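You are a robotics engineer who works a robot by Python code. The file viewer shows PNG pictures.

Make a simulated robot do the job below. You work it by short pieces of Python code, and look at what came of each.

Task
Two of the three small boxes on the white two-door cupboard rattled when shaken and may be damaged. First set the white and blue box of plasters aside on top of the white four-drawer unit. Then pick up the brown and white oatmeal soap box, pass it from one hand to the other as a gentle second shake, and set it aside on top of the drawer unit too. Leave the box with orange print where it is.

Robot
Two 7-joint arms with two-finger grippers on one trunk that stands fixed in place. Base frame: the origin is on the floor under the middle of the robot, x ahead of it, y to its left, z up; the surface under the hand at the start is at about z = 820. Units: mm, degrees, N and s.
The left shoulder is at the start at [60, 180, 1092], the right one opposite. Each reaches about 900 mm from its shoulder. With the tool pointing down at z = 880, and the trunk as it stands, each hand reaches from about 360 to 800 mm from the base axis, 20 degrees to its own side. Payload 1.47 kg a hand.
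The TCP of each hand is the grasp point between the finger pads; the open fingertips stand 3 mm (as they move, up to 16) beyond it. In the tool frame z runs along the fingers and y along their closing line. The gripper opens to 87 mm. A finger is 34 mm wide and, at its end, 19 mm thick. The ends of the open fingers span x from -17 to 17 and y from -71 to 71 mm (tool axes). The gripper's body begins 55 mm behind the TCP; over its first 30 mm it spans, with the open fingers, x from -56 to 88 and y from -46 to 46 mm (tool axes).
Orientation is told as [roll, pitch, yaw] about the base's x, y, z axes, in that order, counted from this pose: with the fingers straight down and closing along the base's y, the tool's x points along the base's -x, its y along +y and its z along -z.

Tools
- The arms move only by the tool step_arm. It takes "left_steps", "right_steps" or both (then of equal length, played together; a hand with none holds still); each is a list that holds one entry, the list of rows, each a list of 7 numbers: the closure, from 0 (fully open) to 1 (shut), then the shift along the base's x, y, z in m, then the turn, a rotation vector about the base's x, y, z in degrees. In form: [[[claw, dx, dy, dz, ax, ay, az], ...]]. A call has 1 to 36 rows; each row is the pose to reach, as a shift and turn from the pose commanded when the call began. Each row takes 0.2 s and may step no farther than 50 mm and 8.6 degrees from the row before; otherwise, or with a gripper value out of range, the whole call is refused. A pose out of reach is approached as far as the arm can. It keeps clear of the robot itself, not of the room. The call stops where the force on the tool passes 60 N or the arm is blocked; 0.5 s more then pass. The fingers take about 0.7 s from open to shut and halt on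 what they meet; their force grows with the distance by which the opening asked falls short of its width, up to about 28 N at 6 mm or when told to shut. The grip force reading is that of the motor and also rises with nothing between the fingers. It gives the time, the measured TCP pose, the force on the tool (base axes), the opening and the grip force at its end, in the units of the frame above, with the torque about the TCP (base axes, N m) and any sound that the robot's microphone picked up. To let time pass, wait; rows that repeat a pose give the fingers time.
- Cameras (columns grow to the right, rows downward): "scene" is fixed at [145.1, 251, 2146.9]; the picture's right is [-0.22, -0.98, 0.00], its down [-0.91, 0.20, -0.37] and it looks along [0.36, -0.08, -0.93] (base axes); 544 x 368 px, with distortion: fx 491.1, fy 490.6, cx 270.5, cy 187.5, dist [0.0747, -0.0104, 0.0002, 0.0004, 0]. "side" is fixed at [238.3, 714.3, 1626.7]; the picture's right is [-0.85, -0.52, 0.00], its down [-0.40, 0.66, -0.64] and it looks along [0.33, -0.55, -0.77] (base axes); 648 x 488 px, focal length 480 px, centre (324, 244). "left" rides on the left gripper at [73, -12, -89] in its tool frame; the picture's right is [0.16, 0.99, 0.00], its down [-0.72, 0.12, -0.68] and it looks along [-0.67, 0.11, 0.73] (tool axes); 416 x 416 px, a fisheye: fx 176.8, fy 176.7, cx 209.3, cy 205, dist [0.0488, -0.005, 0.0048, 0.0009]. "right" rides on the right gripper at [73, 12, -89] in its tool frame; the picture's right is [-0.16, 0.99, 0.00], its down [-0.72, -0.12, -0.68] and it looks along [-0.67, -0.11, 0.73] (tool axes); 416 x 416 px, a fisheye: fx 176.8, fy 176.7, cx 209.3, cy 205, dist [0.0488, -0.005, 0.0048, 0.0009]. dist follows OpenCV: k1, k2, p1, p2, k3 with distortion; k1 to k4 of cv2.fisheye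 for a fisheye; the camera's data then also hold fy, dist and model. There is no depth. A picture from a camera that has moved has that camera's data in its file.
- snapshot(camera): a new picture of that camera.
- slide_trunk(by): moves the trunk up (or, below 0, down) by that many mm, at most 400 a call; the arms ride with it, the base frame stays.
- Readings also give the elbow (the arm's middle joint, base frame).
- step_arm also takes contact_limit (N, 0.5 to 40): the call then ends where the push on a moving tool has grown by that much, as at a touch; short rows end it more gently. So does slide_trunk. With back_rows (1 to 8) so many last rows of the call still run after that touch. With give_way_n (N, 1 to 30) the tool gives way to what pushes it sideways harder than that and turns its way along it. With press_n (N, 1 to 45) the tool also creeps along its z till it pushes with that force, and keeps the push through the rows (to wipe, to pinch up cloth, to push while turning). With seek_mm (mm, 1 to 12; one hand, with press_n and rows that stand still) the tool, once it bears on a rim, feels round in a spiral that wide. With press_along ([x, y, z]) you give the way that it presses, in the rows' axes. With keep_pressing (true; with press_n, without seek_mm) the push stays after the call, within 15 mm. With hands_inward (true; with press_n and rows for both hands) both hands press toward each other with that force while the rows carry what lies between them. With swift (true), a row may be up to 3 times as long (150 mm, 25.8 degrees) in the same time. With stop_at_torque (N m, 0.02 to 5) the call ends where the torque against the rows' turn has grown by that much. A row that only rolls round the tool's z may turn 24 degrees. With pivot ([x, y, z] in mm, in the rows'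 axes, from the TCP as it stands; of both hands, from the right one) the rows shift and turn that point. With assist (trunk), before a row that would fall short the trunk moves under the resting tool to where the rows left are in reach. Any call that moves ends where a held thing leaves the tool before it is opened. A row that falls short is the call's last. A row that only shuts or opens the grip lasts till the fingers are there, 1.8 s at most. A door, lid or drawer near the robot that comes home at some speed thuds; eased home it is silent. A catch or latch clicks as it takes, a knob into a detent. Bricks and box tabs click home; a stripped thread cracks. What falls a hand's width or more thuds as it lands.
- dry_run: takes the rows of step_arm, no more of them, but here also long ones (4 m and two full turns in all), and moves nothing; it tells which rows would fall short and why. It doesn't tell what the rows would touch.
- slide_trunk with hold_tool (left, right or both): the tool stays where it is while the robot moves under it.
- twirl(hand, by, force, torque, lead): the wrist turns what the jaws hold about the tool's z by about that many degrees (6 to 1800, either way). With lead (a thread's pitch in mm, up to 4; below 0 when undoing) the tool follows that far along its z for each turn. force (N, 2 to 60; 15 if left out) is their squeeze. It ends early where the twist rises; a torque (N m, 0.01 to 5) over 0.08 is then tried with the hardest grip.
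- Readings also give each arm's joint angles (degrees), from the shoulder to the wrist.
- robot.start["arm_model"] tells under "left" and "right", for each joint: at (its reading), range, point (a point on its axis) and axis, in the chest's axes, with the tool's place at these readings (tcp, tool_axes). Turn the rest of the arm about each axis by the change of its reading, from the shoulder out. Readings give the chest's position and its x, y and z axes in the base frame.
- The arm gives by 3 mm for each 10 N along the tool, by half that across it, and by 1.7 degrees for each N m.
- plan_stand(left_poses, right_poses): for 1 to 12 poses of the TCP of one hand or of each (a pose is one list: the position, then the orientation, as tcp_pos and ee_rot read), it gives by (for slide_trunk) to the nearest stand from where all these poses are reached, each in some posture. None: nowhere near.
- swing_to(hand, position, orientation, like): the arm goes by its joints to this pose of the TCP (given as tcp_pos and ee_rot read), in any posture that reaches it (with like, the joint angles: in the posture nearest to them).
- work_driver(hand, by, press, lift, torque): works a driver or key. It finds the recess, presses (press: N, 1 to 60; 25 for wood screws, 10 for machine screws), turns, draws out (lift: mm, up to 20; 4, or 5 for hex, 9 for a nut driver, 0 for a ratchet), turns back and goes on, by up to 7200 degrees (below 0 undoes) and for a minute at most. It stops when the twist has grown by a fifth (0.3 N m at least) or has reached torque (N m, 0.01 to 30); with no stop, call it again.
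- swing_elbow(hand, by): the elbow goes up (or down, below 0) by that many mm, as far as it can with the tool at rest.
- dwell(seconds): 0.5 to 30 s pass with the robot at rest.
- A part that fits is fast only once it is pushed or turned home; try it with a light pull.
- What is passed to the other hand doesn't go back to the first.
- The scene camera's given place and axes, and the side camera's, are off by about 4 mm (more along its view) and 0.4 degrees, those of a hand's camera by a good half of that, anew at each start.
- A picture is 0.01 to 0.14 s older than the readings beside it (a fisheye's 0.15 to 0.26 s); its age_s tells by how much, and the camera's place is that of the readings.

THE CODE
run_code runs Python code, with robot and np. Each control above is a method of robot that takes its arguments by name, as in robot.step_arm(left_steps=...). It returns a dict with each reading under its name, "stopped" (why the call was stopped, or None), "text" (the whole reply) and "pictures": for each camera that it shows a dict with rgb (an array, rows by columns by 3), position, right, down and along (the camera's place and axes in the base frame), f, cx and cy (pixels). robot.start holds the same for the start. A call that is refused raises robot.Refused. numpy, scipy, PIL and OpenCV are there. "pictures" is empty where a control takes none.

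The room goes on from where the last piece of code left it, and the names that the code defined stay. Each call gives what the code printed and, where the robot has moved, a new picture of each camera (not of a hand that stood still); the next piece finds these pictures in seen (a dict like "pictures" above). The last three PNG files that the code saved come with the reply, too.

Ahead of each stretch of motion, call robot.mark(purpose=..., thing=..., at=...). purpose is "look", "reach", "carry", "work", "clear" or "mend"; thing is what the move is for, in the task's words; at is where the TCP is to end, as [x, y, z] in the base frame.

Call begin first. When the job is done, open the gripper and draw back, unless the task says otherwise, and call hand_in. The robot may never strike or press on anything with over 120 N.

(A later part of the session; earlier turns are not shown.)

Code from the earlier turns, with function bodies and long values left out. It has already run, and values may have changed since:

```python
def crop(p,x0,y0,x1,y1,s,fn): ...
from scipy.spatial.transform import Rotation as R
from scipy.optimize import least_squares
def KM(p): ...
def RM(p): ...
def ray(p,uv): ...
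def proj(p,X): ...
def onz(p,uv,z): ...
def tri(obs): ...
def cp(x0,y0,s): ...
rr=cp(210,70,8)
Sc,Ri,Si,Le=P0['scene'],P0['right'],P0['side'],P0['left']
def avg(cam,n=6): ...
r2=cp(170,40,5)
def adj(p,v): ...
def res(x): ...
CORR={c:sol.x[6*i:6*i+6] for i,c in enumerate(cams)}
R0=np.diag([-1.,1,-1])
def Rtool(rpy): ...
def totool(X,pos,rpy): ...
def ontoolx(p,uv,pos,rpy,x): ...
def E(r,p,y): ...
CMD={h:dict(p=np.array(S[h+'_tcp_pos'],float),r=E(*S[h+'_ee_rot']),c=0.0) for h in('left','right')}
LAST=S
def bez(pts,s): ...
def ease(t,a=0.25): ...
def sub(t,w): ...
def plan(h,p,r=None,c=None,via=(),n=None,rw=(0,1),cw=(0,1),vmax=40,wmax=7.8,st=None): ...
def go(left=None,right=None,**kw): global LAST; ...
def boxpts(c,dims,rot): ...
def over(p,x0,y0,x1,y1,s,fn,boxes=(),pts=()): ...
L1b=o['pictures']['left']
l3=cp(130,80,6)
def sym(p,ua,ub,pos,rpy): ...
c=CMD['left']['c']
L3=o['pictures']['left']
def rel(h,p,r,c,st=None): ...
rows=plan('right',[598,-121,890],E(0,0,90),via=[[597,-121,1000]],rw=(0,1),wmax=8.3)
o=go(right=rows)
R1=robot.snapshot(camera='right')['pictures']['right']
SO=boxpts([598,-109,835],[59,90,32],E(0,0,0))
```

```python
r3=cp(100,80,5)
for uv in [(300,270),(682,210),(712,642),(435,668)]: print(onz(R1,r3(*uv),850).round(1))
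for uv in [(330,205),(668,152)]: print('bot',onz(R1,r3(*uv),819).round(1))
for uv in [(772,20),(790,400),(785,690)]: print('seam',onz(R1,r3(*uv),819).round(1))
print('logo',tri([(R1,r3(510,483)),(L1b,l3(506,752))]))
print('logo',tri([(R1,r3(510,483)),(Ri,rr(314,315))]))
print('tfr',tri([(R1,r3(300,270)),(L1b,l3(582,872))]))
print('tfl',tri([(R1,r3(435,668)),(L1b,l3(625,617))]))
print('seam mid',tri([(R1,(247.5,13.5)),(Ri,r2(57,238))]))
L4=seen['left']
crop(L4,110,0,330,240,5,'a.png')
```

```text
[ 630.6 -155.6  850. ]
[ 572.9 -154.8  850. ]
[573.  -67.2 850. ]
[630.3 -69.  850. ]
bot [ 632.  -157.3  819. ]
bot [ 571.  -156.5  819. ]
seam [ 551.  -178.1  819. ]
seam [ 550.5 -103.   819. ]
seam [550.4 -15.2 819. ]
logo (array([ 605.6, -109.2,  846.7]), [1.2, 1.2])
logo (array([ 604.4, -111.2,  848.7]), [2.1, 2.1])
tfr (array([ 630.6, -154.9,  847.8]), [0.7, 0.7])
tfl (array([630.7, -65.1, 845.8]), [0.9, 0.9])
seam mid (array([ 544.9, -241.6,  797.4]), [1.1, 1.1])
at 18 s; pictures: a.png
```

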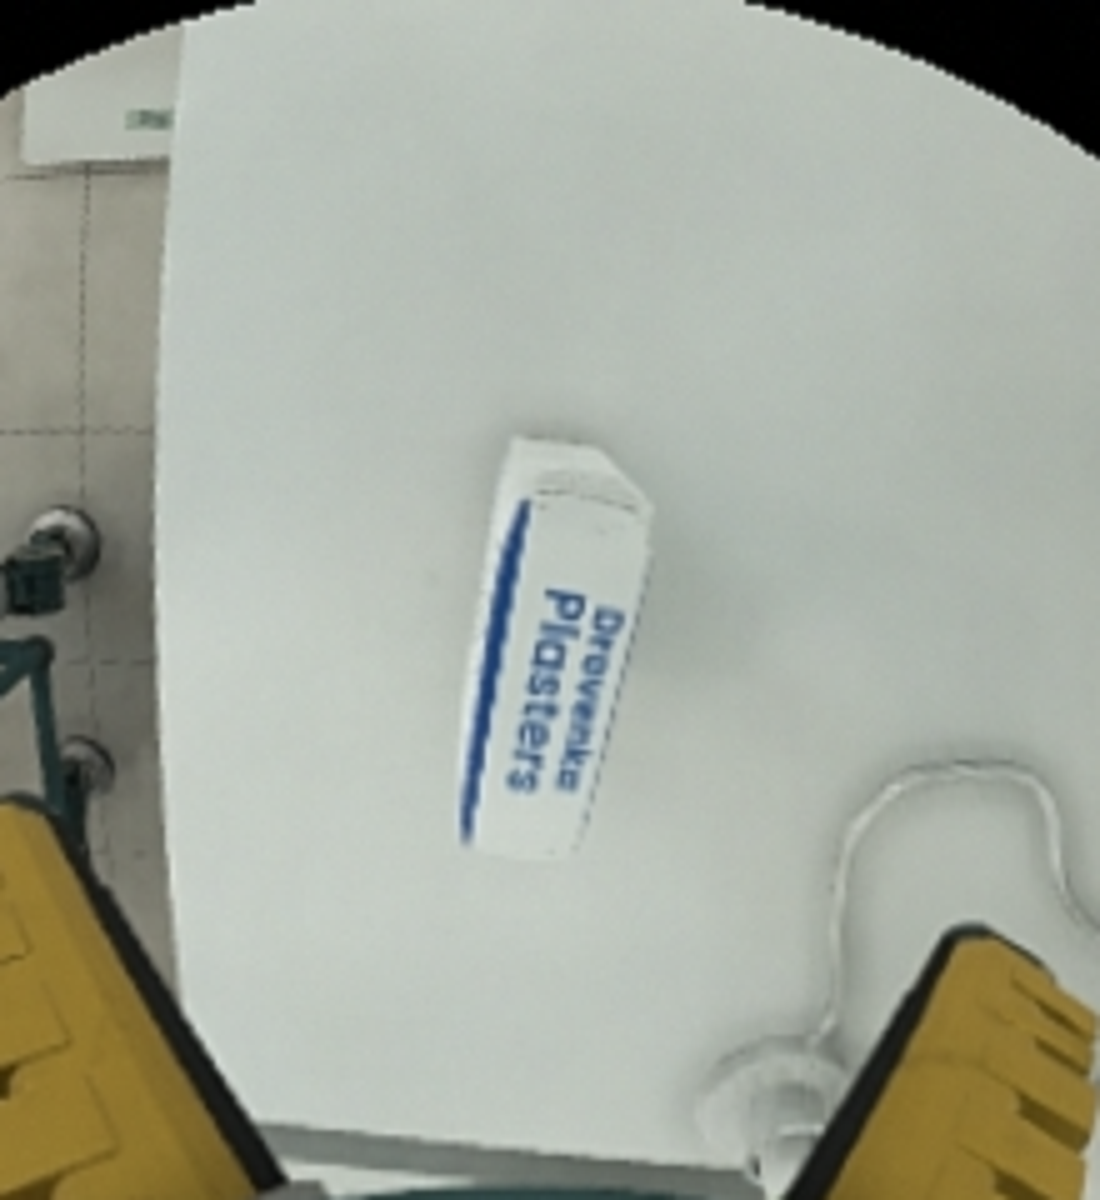

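```python
l4=cp(110,0,5)
for uv in [(183,30),(160,300),(156,600),(178,980)]: print('edge',onz(L4,l4(*uv),819).round(1))
robot.mark(purpose='reach',thing='brown and white oatmeal soap box',at=[600,-122,838])
rows=plan('right',[600,-122,838],n=4)
e=rows[-1]
rows+=[[c]+e[1:] for c in (0.2,0.34,0.46)]
o=go(right=rows)
R2=robot.snapshot(camera='right')['pictures']['right']
crop(R2,80,80,330,290,5,'a.png')
```

```text
edge [528.5 511.4 819. ]
edge [528.6 439.2 819. ]
edge [529.  353.3 819. ]
edge [528.5 205.7 819. ]
time_s: 20.8
left_tcp_pos: [631.2, 360.4, 984.0]
left_ee_rot: [0.2, 0.0, -90.0]
left_ft_force: [-0.5, 0.1, 0.3]
left_mean force: [0.02, 0.04, 0.27]
left_torque: [-0.01, -0.04, 0.0]
left_opening: 86.6
left_grip_force: 0.1
left_joint angles: [22.3, 41.5, 14.3, 74.5, -32.6, 64.2, -87.5]
left_elbow: [314.0, 349.0, 1291.1]
right_tcp_pos: [599.4, -120.0, 837.5]
right_ee_rot: [0.2, 0.2, 90.3]
right_ft_force: [0.3, 0.7, 0.2]
right_mean force: [-0.17, 0.29, -0.07]
right_torque: [-0.04, 0.02, -0.02]
right_opening: 65.7
right_grip_force: 22.7
right_joint angles: [3.9, 55.8, 10.9, 90.1, -43.7, 44.8, -53.4]
right_elbow: [381.6, -253.5, 1250.0]
right joints allow a turn about the tool's z of: [300.0, -130.0]
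trunk travel left (down, up): [-91.0, 139.0]
chest position: [30.4, 0.4, 1090.7]
chest axes: [[1.0, 0.0, -0.0001], [0.0, 1.0, 0.0], [0.0001, 0.0, 1.0]]
at 21 s; pictures: scene, right, side, a.png
```

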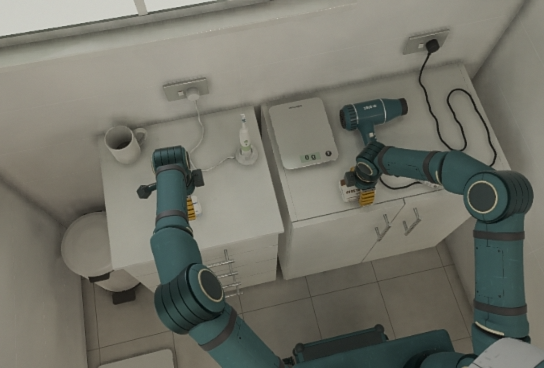

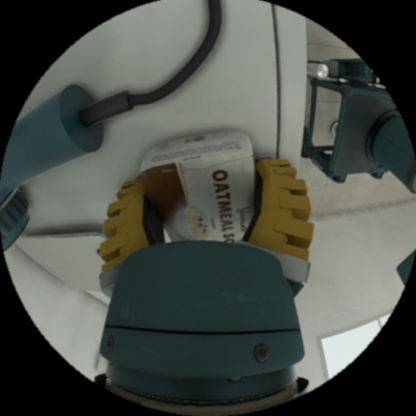

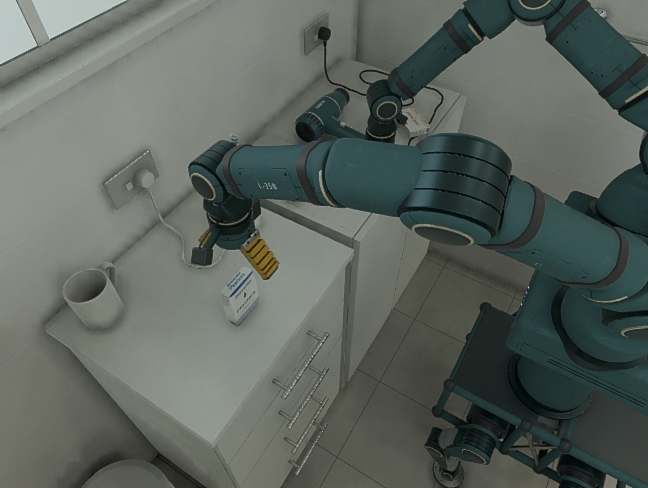

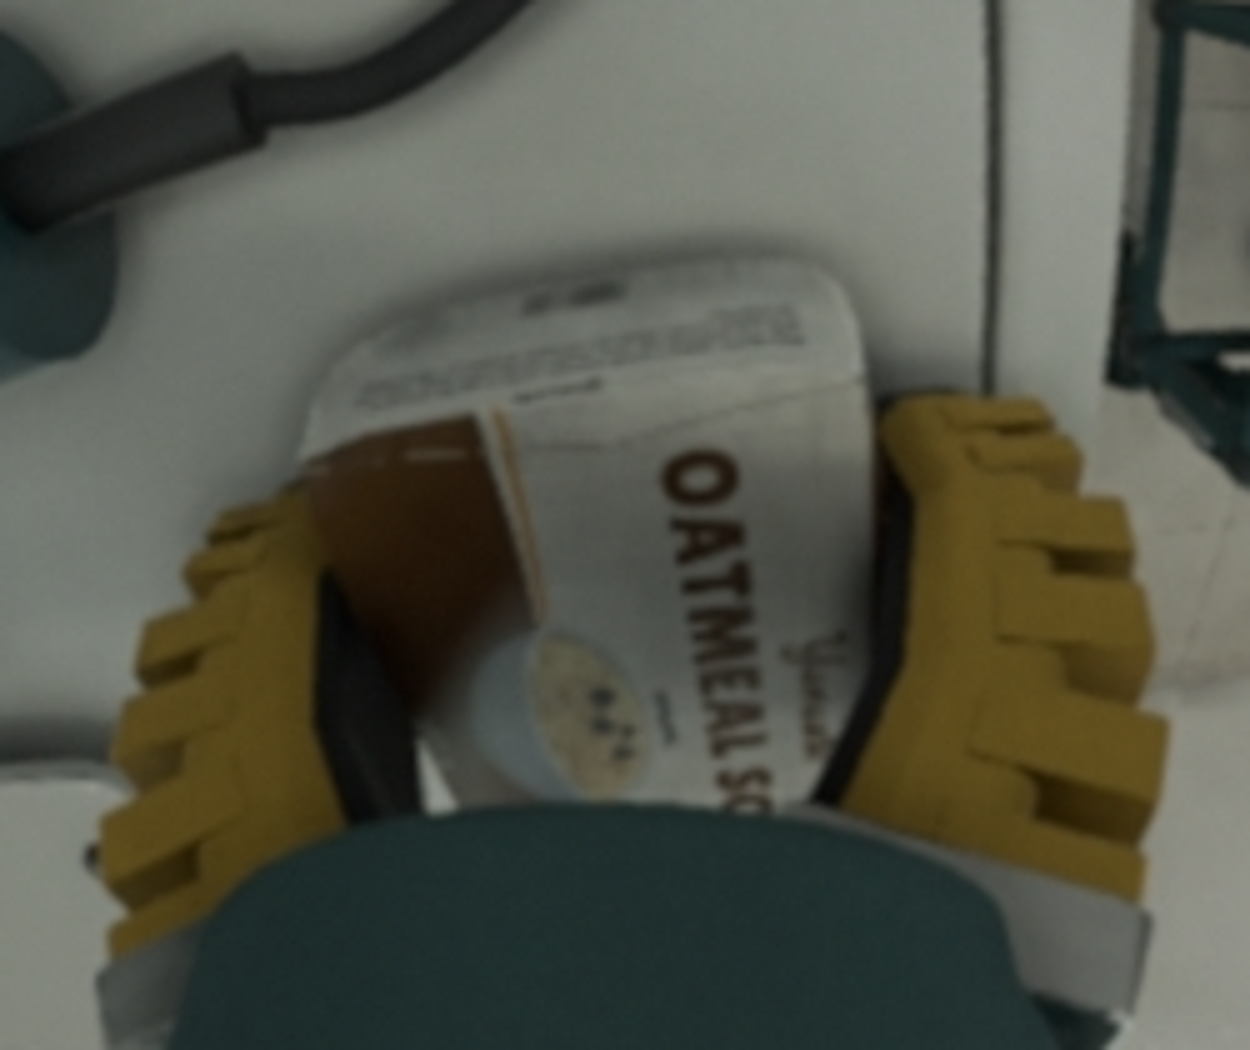

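```python
psi=-60; d=np.array([np.cos(np.radians(psi)),np.sin(np.radians(psi)),0]); H=np.array([575,5,975.])
HULL=np.array([[x,y,z] for x,ys,z in [(17,78,16),(-17,78,16),(88,35,-70),(115,35,-104),(90,35,-135),(-56,40,-55),(-56,40,-130),(45,46,-55),(55,55,-192),(-55,55,-192),(0,55,-245)] for y in(-ys,0,ys)],float)
def sweep(h,rows):
    s=CMD[h]; out=[]
    for e in rows:
        p=s['p']+np.array(e[1:4])*1000; M=(R.from_rotvec(e[4:],degrees=True)*s['r']).as_matrix()@R0
        out.append(p+HULL@M.T)
    return np.array(out)
def bdist(Pts,lo,hi): return np.linalg.norm(np.maximum(0,np.maximum(np.array(lo)-Pts,Pts-np.array(hi))),axis=-1).min()
lrows=plan('left',H-95*d+[0,0,7],E(0,-90,psi),via=[[540,200,1000]])
n=len(lrows)
rrows=plan('right',H+10.5*d+[0,0,4],E(0,0,120),via=[[600,-122,975]],n=n,rw=(0.25,1))
W=sweep('left',lrows)
print(n,bdist(W,[622,335,819],[650,410,923]),bdist(W,[735,140,819],[800,210,1065]),W[...,2].min())
print(robot.dry_run(left_steps=[lrows],right_steps=[rrows])['text'])
robot.mark(purpose='carry',thing='brown and white oatmeal soap box',at=[float(v) for v in H+10.5*d+[0,0,4]])
o=go(left=lrows,right=rrows)
L5=robot.snapshot(camera='left')['pictures']['left']; R3=robot.snapshot(camera='right')['pictures']['right']
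crop(R3,80,80,330,290,5,'a.png')
crop(L5,90,80,330,290,5,'b.png')
```

```text
17 45.92516197648604 85.979270727452 867.0000000000001
every row is in reach
time_s: 24.7
left_tcp_pos: [529.1, 86.6, 980.9]
left_ee_rot: [89.1, -89.8, -149.1]
left_ft_force: [-0.3, 0.1, 0.1]
left_torque: [-0.01, -0.03, -0.01]
left_opening: 86.6
left_grip_force: 0.0
left_joint angles: [71.4, 81.9, 71.1, 124.1, 19.7, 6.8, -126.1]
left_elbow: [210.2, 507.4, 1015.6]
right_tcp_pos: [581.3, -2.4, 978.5]
right_ee_rot: [0.0, 0.0, 120.1]
right_ft_force: [-0.1, -0.4, -0.5]
right_torque: [0.0, -0.02, 0.01]
right_opening: 65.7
right_grip_force: 22.4
right_joint angles: [-4.5, 49.0, 24.0, 88.2, -42.3, 61.7, -72.2]
right_elbow: [352.6, -217.3, 1304.3]
left joints allow a turn about the tool's z of: [140.0, -350.0]
right joints allow a turn about the tool's z of: [310.0, -110.0]
trunk travel left (down, up): [-91.0, 139.0]
chest position: [30.4, 0.6, 1090.8]
chest axes: [[1.0, 0.0, -0.0001], [0.0, 1.0, -0.0002], [0.0001, 0.0002, 1.0]]
at 25 s; pictures: scene, right, left, side, a.png, b.png
```

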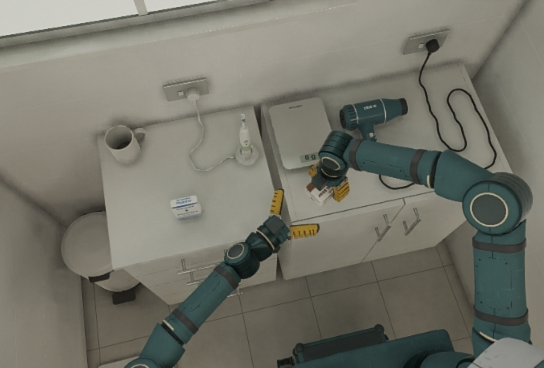

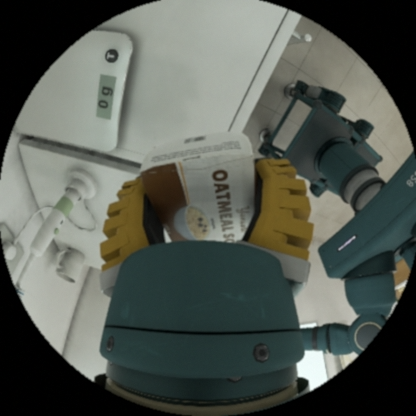

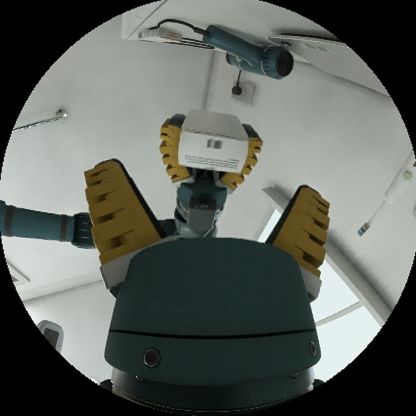

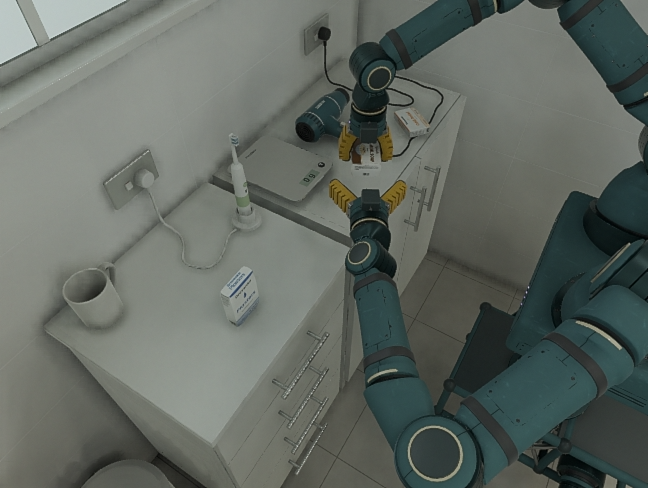

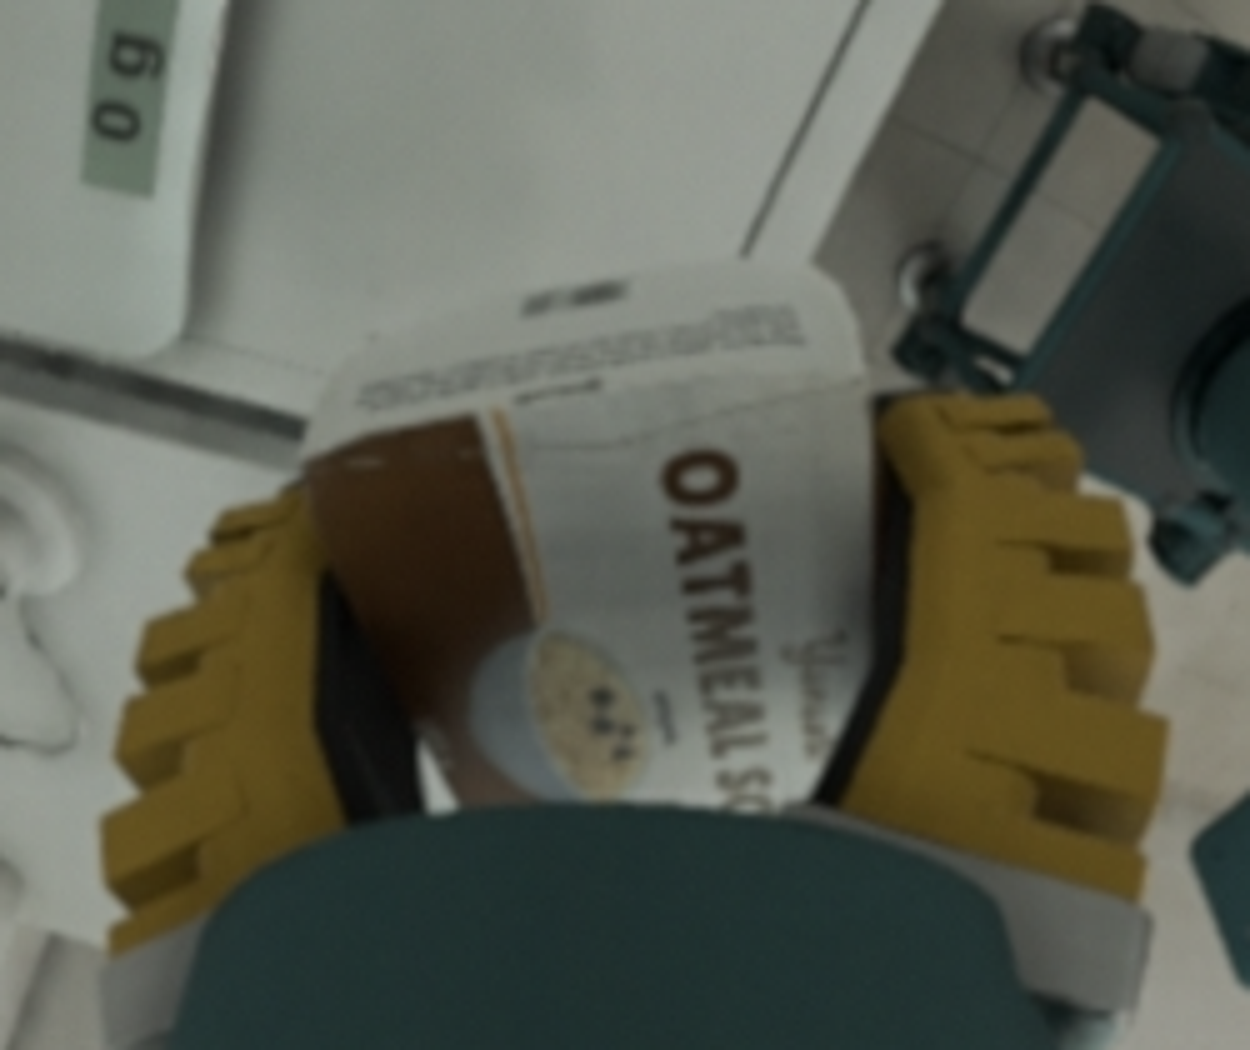

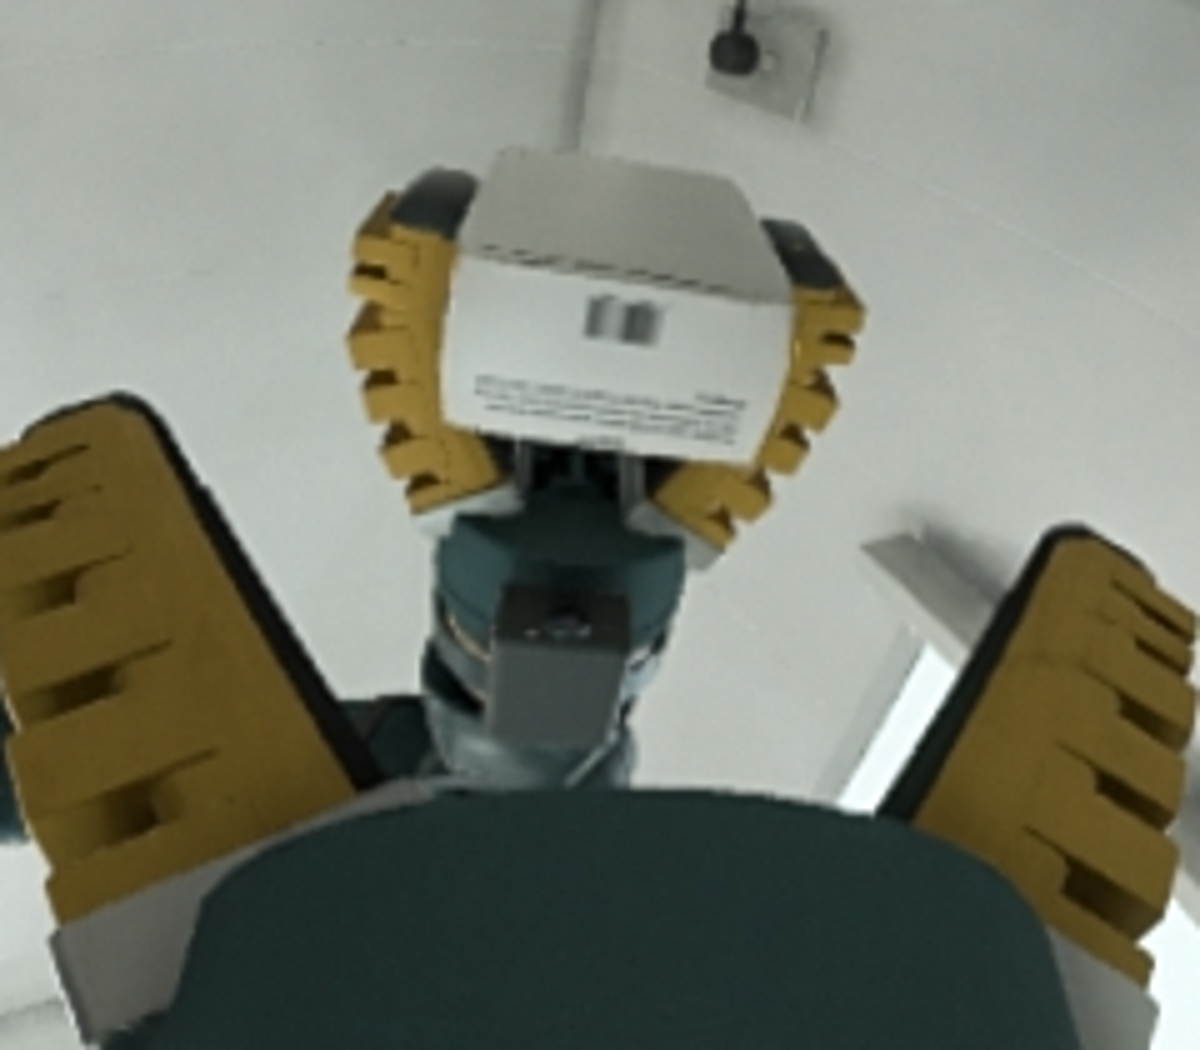

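```python
l5=cp(90,80,5)
lp,lr=np.array(LAST['left_tcp_pos']),LAST['left_ee_rot']; rp,rr_=np.array(LAST['right_tcp_pos']),LAST['right_ee_rot']
print('right tcp in left tool',totool(rp,lp,lr).round(1))
Ml=Rtool(lr)
obs=[((1,-1,-1),(455,248)),((1,1,-1),(795,303)),((-1,-1,-1),(441,427)),((-1,1,-1),(757,464)),((1,-1,1),(503,146)),((1,1,1),(730,178))]
def f(x):
    rot=R.from_rotvec(x[3:6],degrees=True); dims=np.array([x[6],59,x[7]])
    return np.r_[np.concatenate([proj(L5,lp+Ml@(x[:3]+rot.apply(np.array(s)*dims/2)))[0]-l5(*uv) for s,uv in obs]),(x[7]-90)/2,x[3:6]/3]
s=least_squares(f,[7,0,95,0,0,0,31,90]); print(s.x.round(1),s.fun.round(1))
SOh=boxpts(rp-9.5*d+[0,0,-4],[59,90,31],E(0,0,30))
over(L5,90,80,330,290,5,'a.png',[SOh],[rp])
over(adj(seen['side'],CORR['side']),315,110,425,230,8,'b.png',[SOh],[rp,lp])
```

```text
right tcp in left tool [  2.4   0.7 103.2]
[ 4.7 -1.4 98.   0.2 -1.  -0.8 33.8 90.1] [-0.3  0.6  0.8 -0.4  0.3 -0.3 -0.9  0.1 -0.  -0.1  0.   0.2  0.   0.1
 -0.3 -0.3]
at 25 s; pictures: a.png, b.png
```

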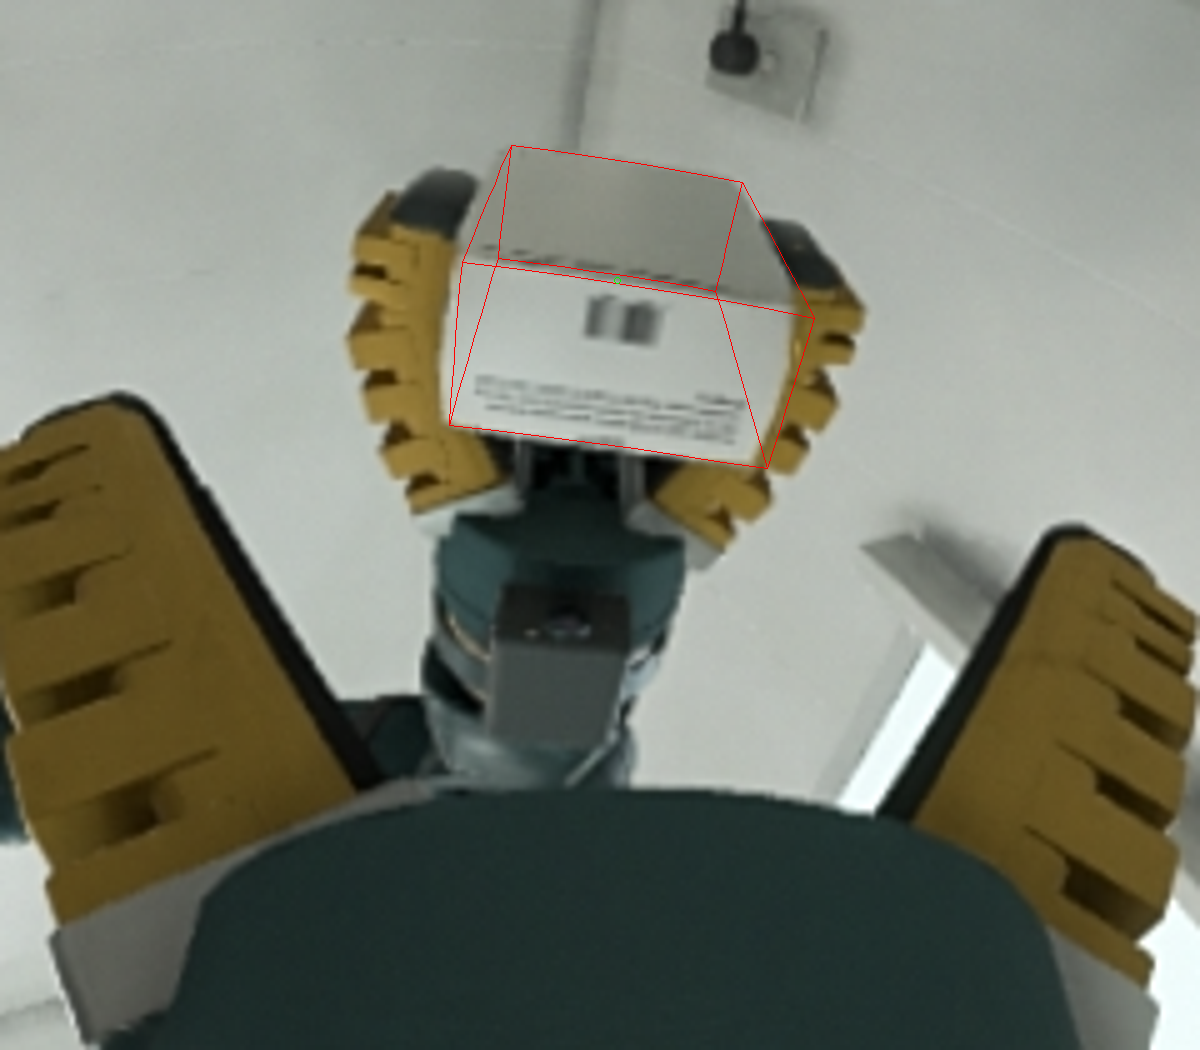

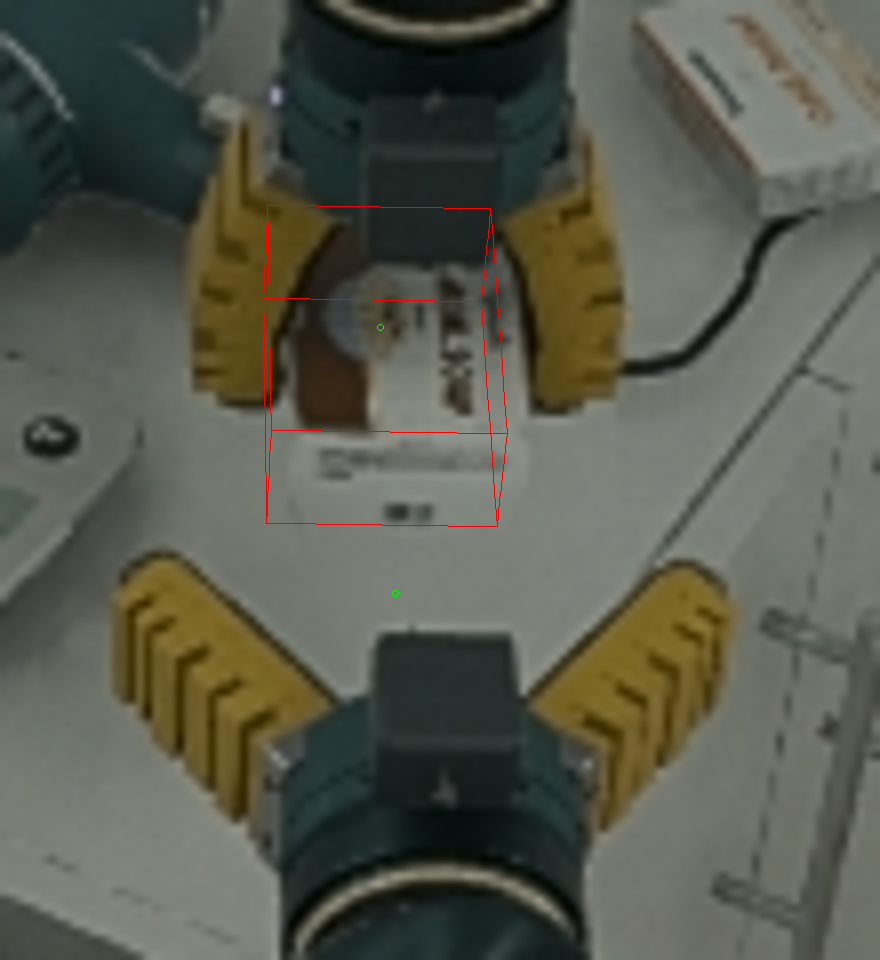

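```python
tgt=CMD['left']['p']+65.5*d+[0,0,-0.5]
rows=plan('left',tgt,n=5); e=rows[-1]
rows+=[[c]+e[1:] for c in (0.2,0.34,0.46)]
t=robot.dry_run(left_steps=[rows])['text']; print(t)
if 'every row' in t:
    robot.mark(purpose='reach',thing='brown and white oatmeal soap box',at=[float(v) for v in tgt])
    o=go(left=rows)
    L6=robot.snapshot(camera='left')['pictures']['left']
    crop(L6,90,80,330,290,5,'a.png')
    crop(robot.snapshot(camera='side')['pictures']['side'],315,100,425,220,8,'b.png')
```

```text
every row is in reach
time_s: 27.3
left_tcp_pos: [562.0, 29.3, 980.4]
left_ee_rot: [70.9, -89.8, -130.9]
left_ft_force: [2.1, -0.2, 0.0]
left_mean force: [1.25, -0.74, 0.26]
left_torque: [0.06, 0.01, 0.02]
left_opening: 66.1
left_grip_force: 22.7
left_joint angles: [61.8, 87.0, 71.5, 119.1, 18.2, 0.6, -125.5]
left_elbow: [264.1, 464.7, 995.0]
right_tcp_pos: [580.9, -2.3, 979.0]
right_ee_rot: [0.0, -0.1, 120.2]
right_ft_force: [-2.1, 1.6, -1.7]
right_mean force: [-1.46, 0.81, -1.1]
right_torque: [-0.08, -0.03, 0.01]
right_opening: 65.3
right_grip_force: 21.5
right_joint angles: [-4.5, 48.9, 24.0, 88.3, -42.2, 61.8, -72.2]
right_elbow: [352.6, -217.3, 1304.3]
left joints allow a turn about the tool's z of: [230.0, -360.0]
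trunk travel left (down, up): [-91.0, 139.0]
chest position: [30.4, 0.4, 1090.8]
chest axes: [[1.0, 0.0, -0.0001], [0.0, 1.0, 0.0], [0.0001, 0.0, 1.0]]
at 27 s; pictures: scene, left, side, a.png, b.png
```

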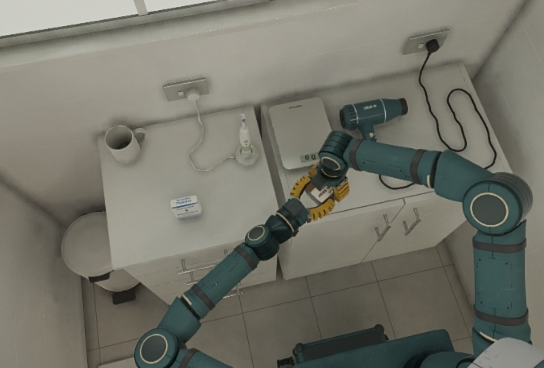

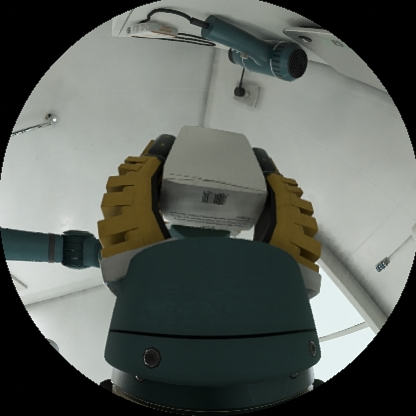

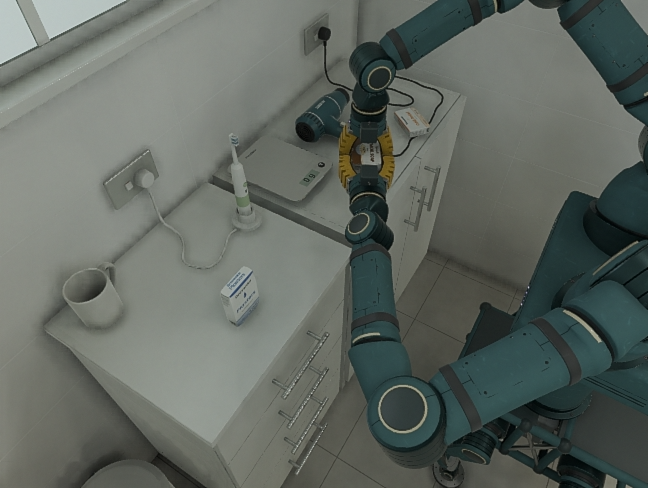

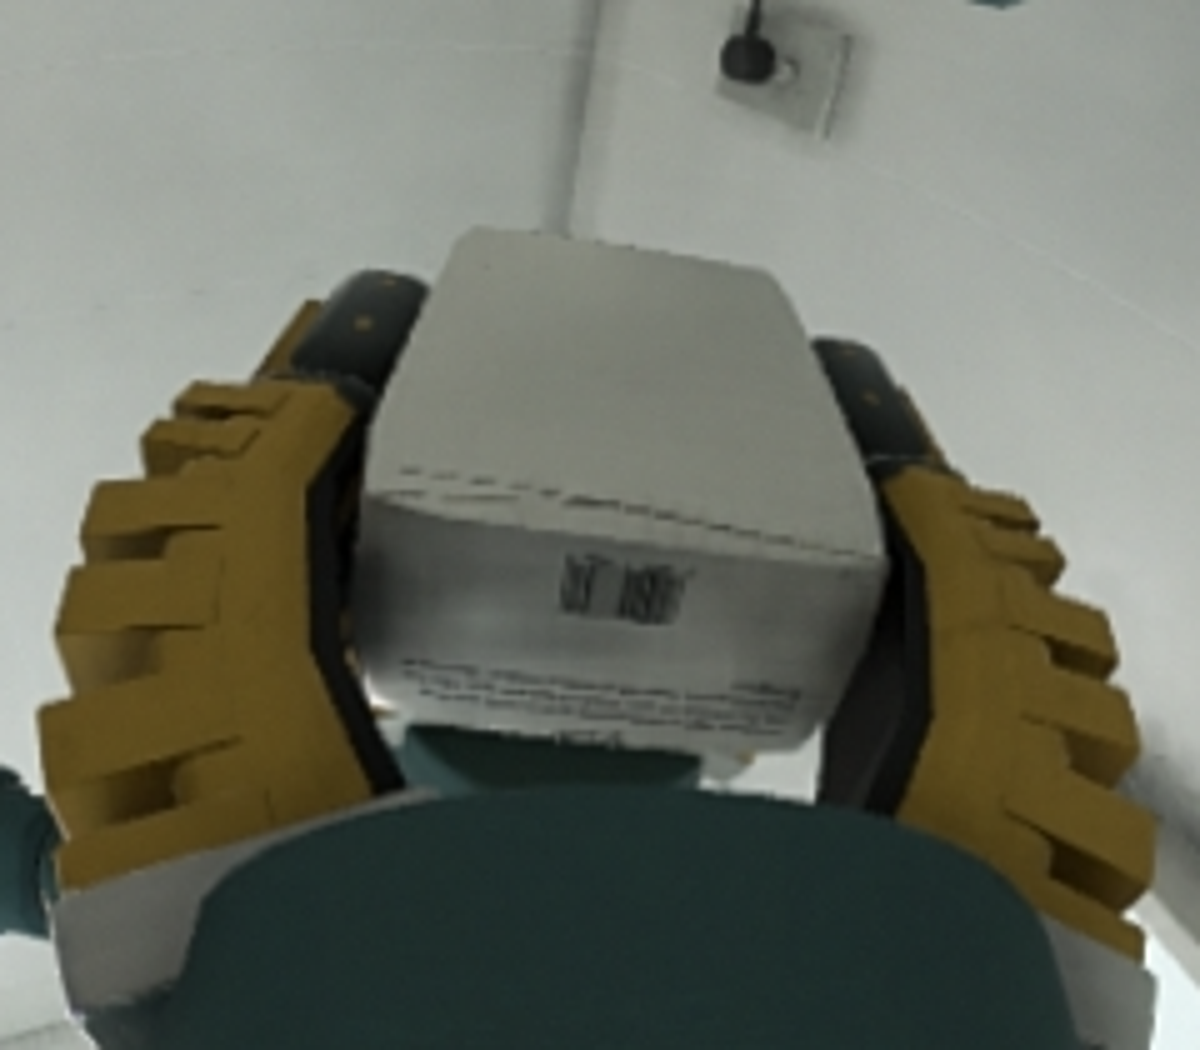

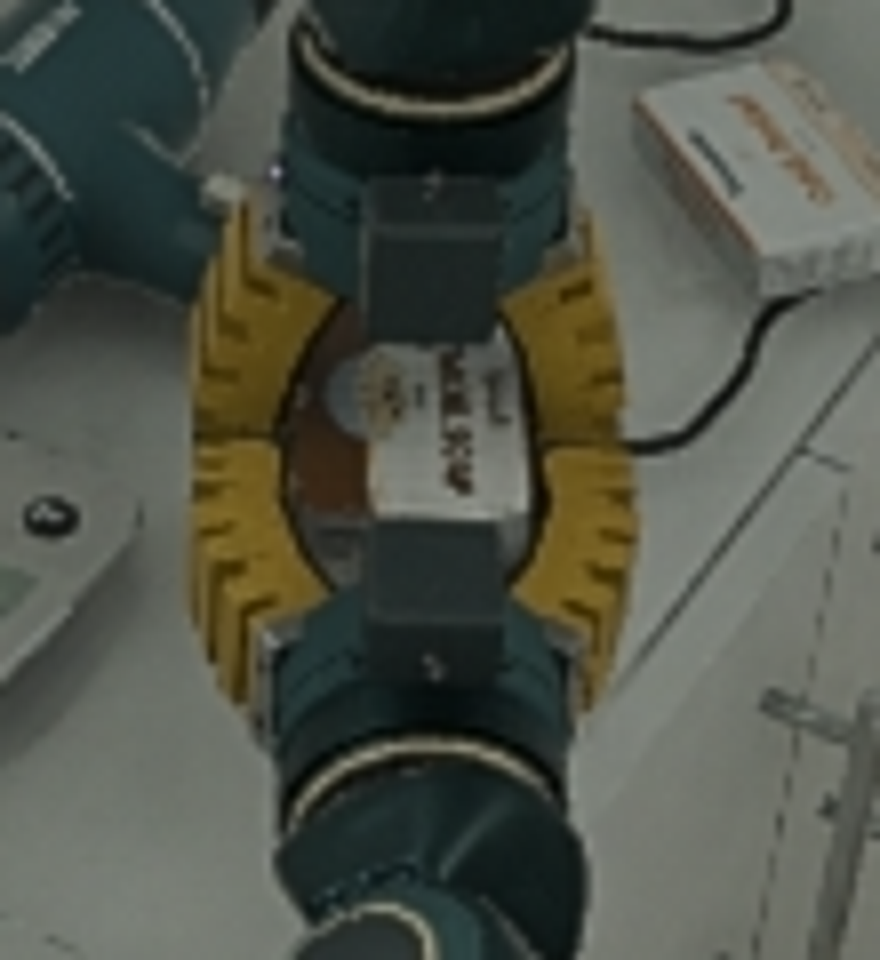

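```python
tgt=[585,-130,1080]
robot.mark(purpose='clear',thing='brown and white oatmeal soap box',at=tgt)
st=dict(CMD['right'],c=0.0)
rows=[[0.2,0,0,0,0,0,0],[0.0,0,0,0,0,0,0]]+plan('right',tgt,E(0,0,100),via=[CMD['right']['p']+20*d+[0,0,70]],rw=(0.3,1),st=st)
o=go(right=rows)
L7=robot.snapshot(camera='left')['pictures']['left']
crop(L7,90,80,330,290,5,'a.png')
```

```text
time_s: 30.4
left_tcp_pos: [561.6, 29.5, 980.1]
left_ee_rot: [50.2, -89.8, -110.2]
left_ft_force: [0.6, -0.1, 0.1]
left_torque: [-0.03, 0.03, -0.01]
left_opening: 66.5
left_grip_force: 22.8
left_joint angles: [61.8, 87.0, 71.4, 119.2, 18.2, 0.7, -125.4]
left_elbow: [264.1, 464.7, 995.0]
right_tcp_pos: [586.0, -128.8, 1079.8]
right_ee_rot: [0.0, -0.1, 99.9]
right_ft_force: [0.0, 0.0, 0.0]
right_torque: [0.0, 0.01, -0.02]
right_opening: 87.5
right_grip_force: 0.1
right_joint angles: [3.6, 34.1, 22.4, 87.3, -33.7, 70.4, -69.6]
right_elbow: [291.5, -276.8, 1355.7]
right joints allow a turn about the tool's z of: [310.0, -110.0]
trunk travel left (down, up): [-91.0, 139.0]
chest position: [30.6, 0.5, 1090.8]
chest axes: [[1.0, 0.0, -0.0003], [0.0, 1.0, -0.0001], [0.0003, 0.0001, 1.0]]
at 30 s; pictures: scene, right, left, side, a.png
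```

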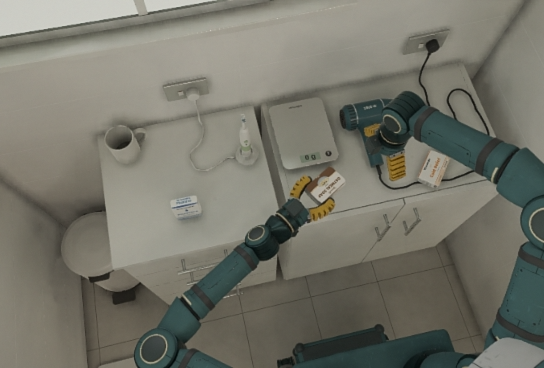

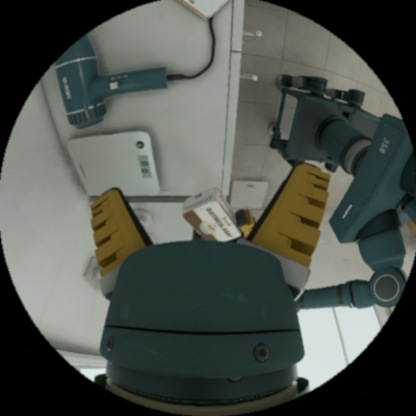

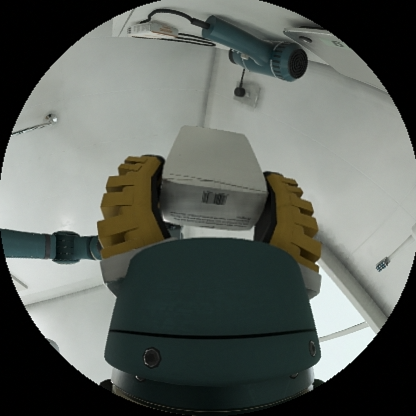

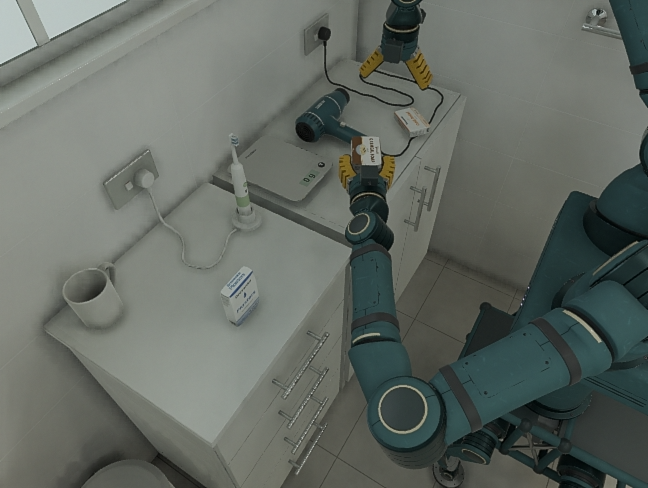

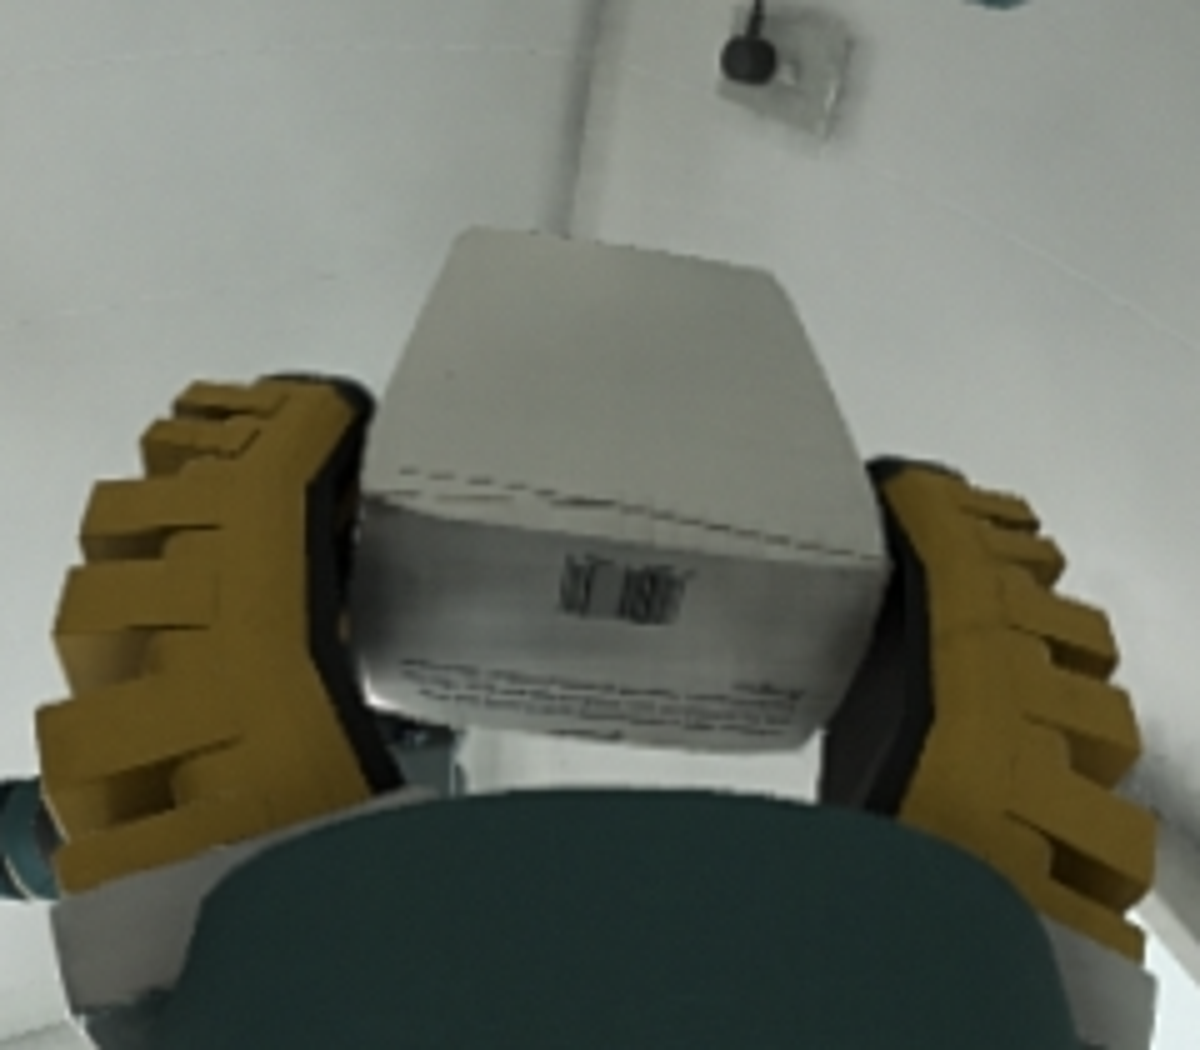

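```python
HULL=np.array([[x,y,z] for x,ys,z in [(88,35,-70),(60,35,-80),(115,35,-104),(90,35,-135),(45,25,-55),(30,40,-55),(55,55,-192)] for y in(-ys,0,ys)],float)
rows=plan('left',[572,225,855],E(0,-90,0),via=[[572,200,965],[572,225,920]],rw=(0,0.85),vmax=32)
W=sweep('left',rows)
cl=[round(bdist(w,[527,-600,0],[950,600,820]),1) for w in W]
print(len(rows),cl)
t=robot.dry_run(left_steps=[rows+[rel('left',[572,225,836],E(0,-90,0),0.46),rel('left',[520,235,850],E(0,-90,0),0.46)]])['text']; print(t)
if 'every row' in t and min(cl)>8:
    robot.mark(purpose='carry',thing='brown and white oatmeal soap box',at=[572,225,840])
    o=go(left=rows)
    L8=robot.snapshot(camera='left')['pictures']['left']
    crop(L8,60,80,360,320,4,'a.png')
    crop(robot.snapshot(camera='side')['pictures']['side'],250,210,400,340,7,'b.png')
    crop(robot.snapshot(camera='scene')['pictures']['scene'],190,170,310,290,8,'c.png')
```

```text
13 [np.float64(46.1), np.float64(44.8), np.float64(42.8), np.float64(42.0), np.float64(42.6), np.float64(44.2), np.float64(43.5), np.float64(32.7), np.float64(23.2), np.float64(24.2), np.float64(11.9), np.float64(10.0), np.float64(10.0)]
every row is in reach
time_s: 33.4
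left_tcp_pos: [572.9, 224.2, 854.5]
left_ee_rot: [-85.0, -89.9, 85.2]
left_ft_force: [0.5, 0.0, 0.1]
left_torque: [0.03, 0.02, 0.01]
left_opening: 66.5
left_grip_force: 23.5
left_joint angles: [83.9, 107.8, 63.8, 123.0, -39.8, -47.3, -95.2]
left_elbow: [129.8, 451.3, 857.8]
right_tcp_pos: [585.9, -128.4, 1080.1]
right_ee_rot: [0.0, 0.0, 100.0]
right_ft_force: [0.2, 0.2, -0.2]
right_torque: [-0.02, 0.0, 0.01]
right_opening: 87.5
right_grip_force: 0.0
right_joint angles: [3.5, 34.2, 22.4, 87.3, -33.7, 70.4, -69.7]
right_elbow: [296.3, -276.7, 1355.5]
left joints allow a turn about the tool's z of: [240.0, -280.0]
trunk travel left (down, up): [-91.0, 139.0]
chest position: [30.4, 0.4, 1090.7]
chest axes: [[1.0, 0.0, -0.0001], [0.0, 1.0, 0.0], [0.0001, 0.0, 1.0]]
at 33 s; pictures: scene, left, side, a.png, b.png, c.png
```

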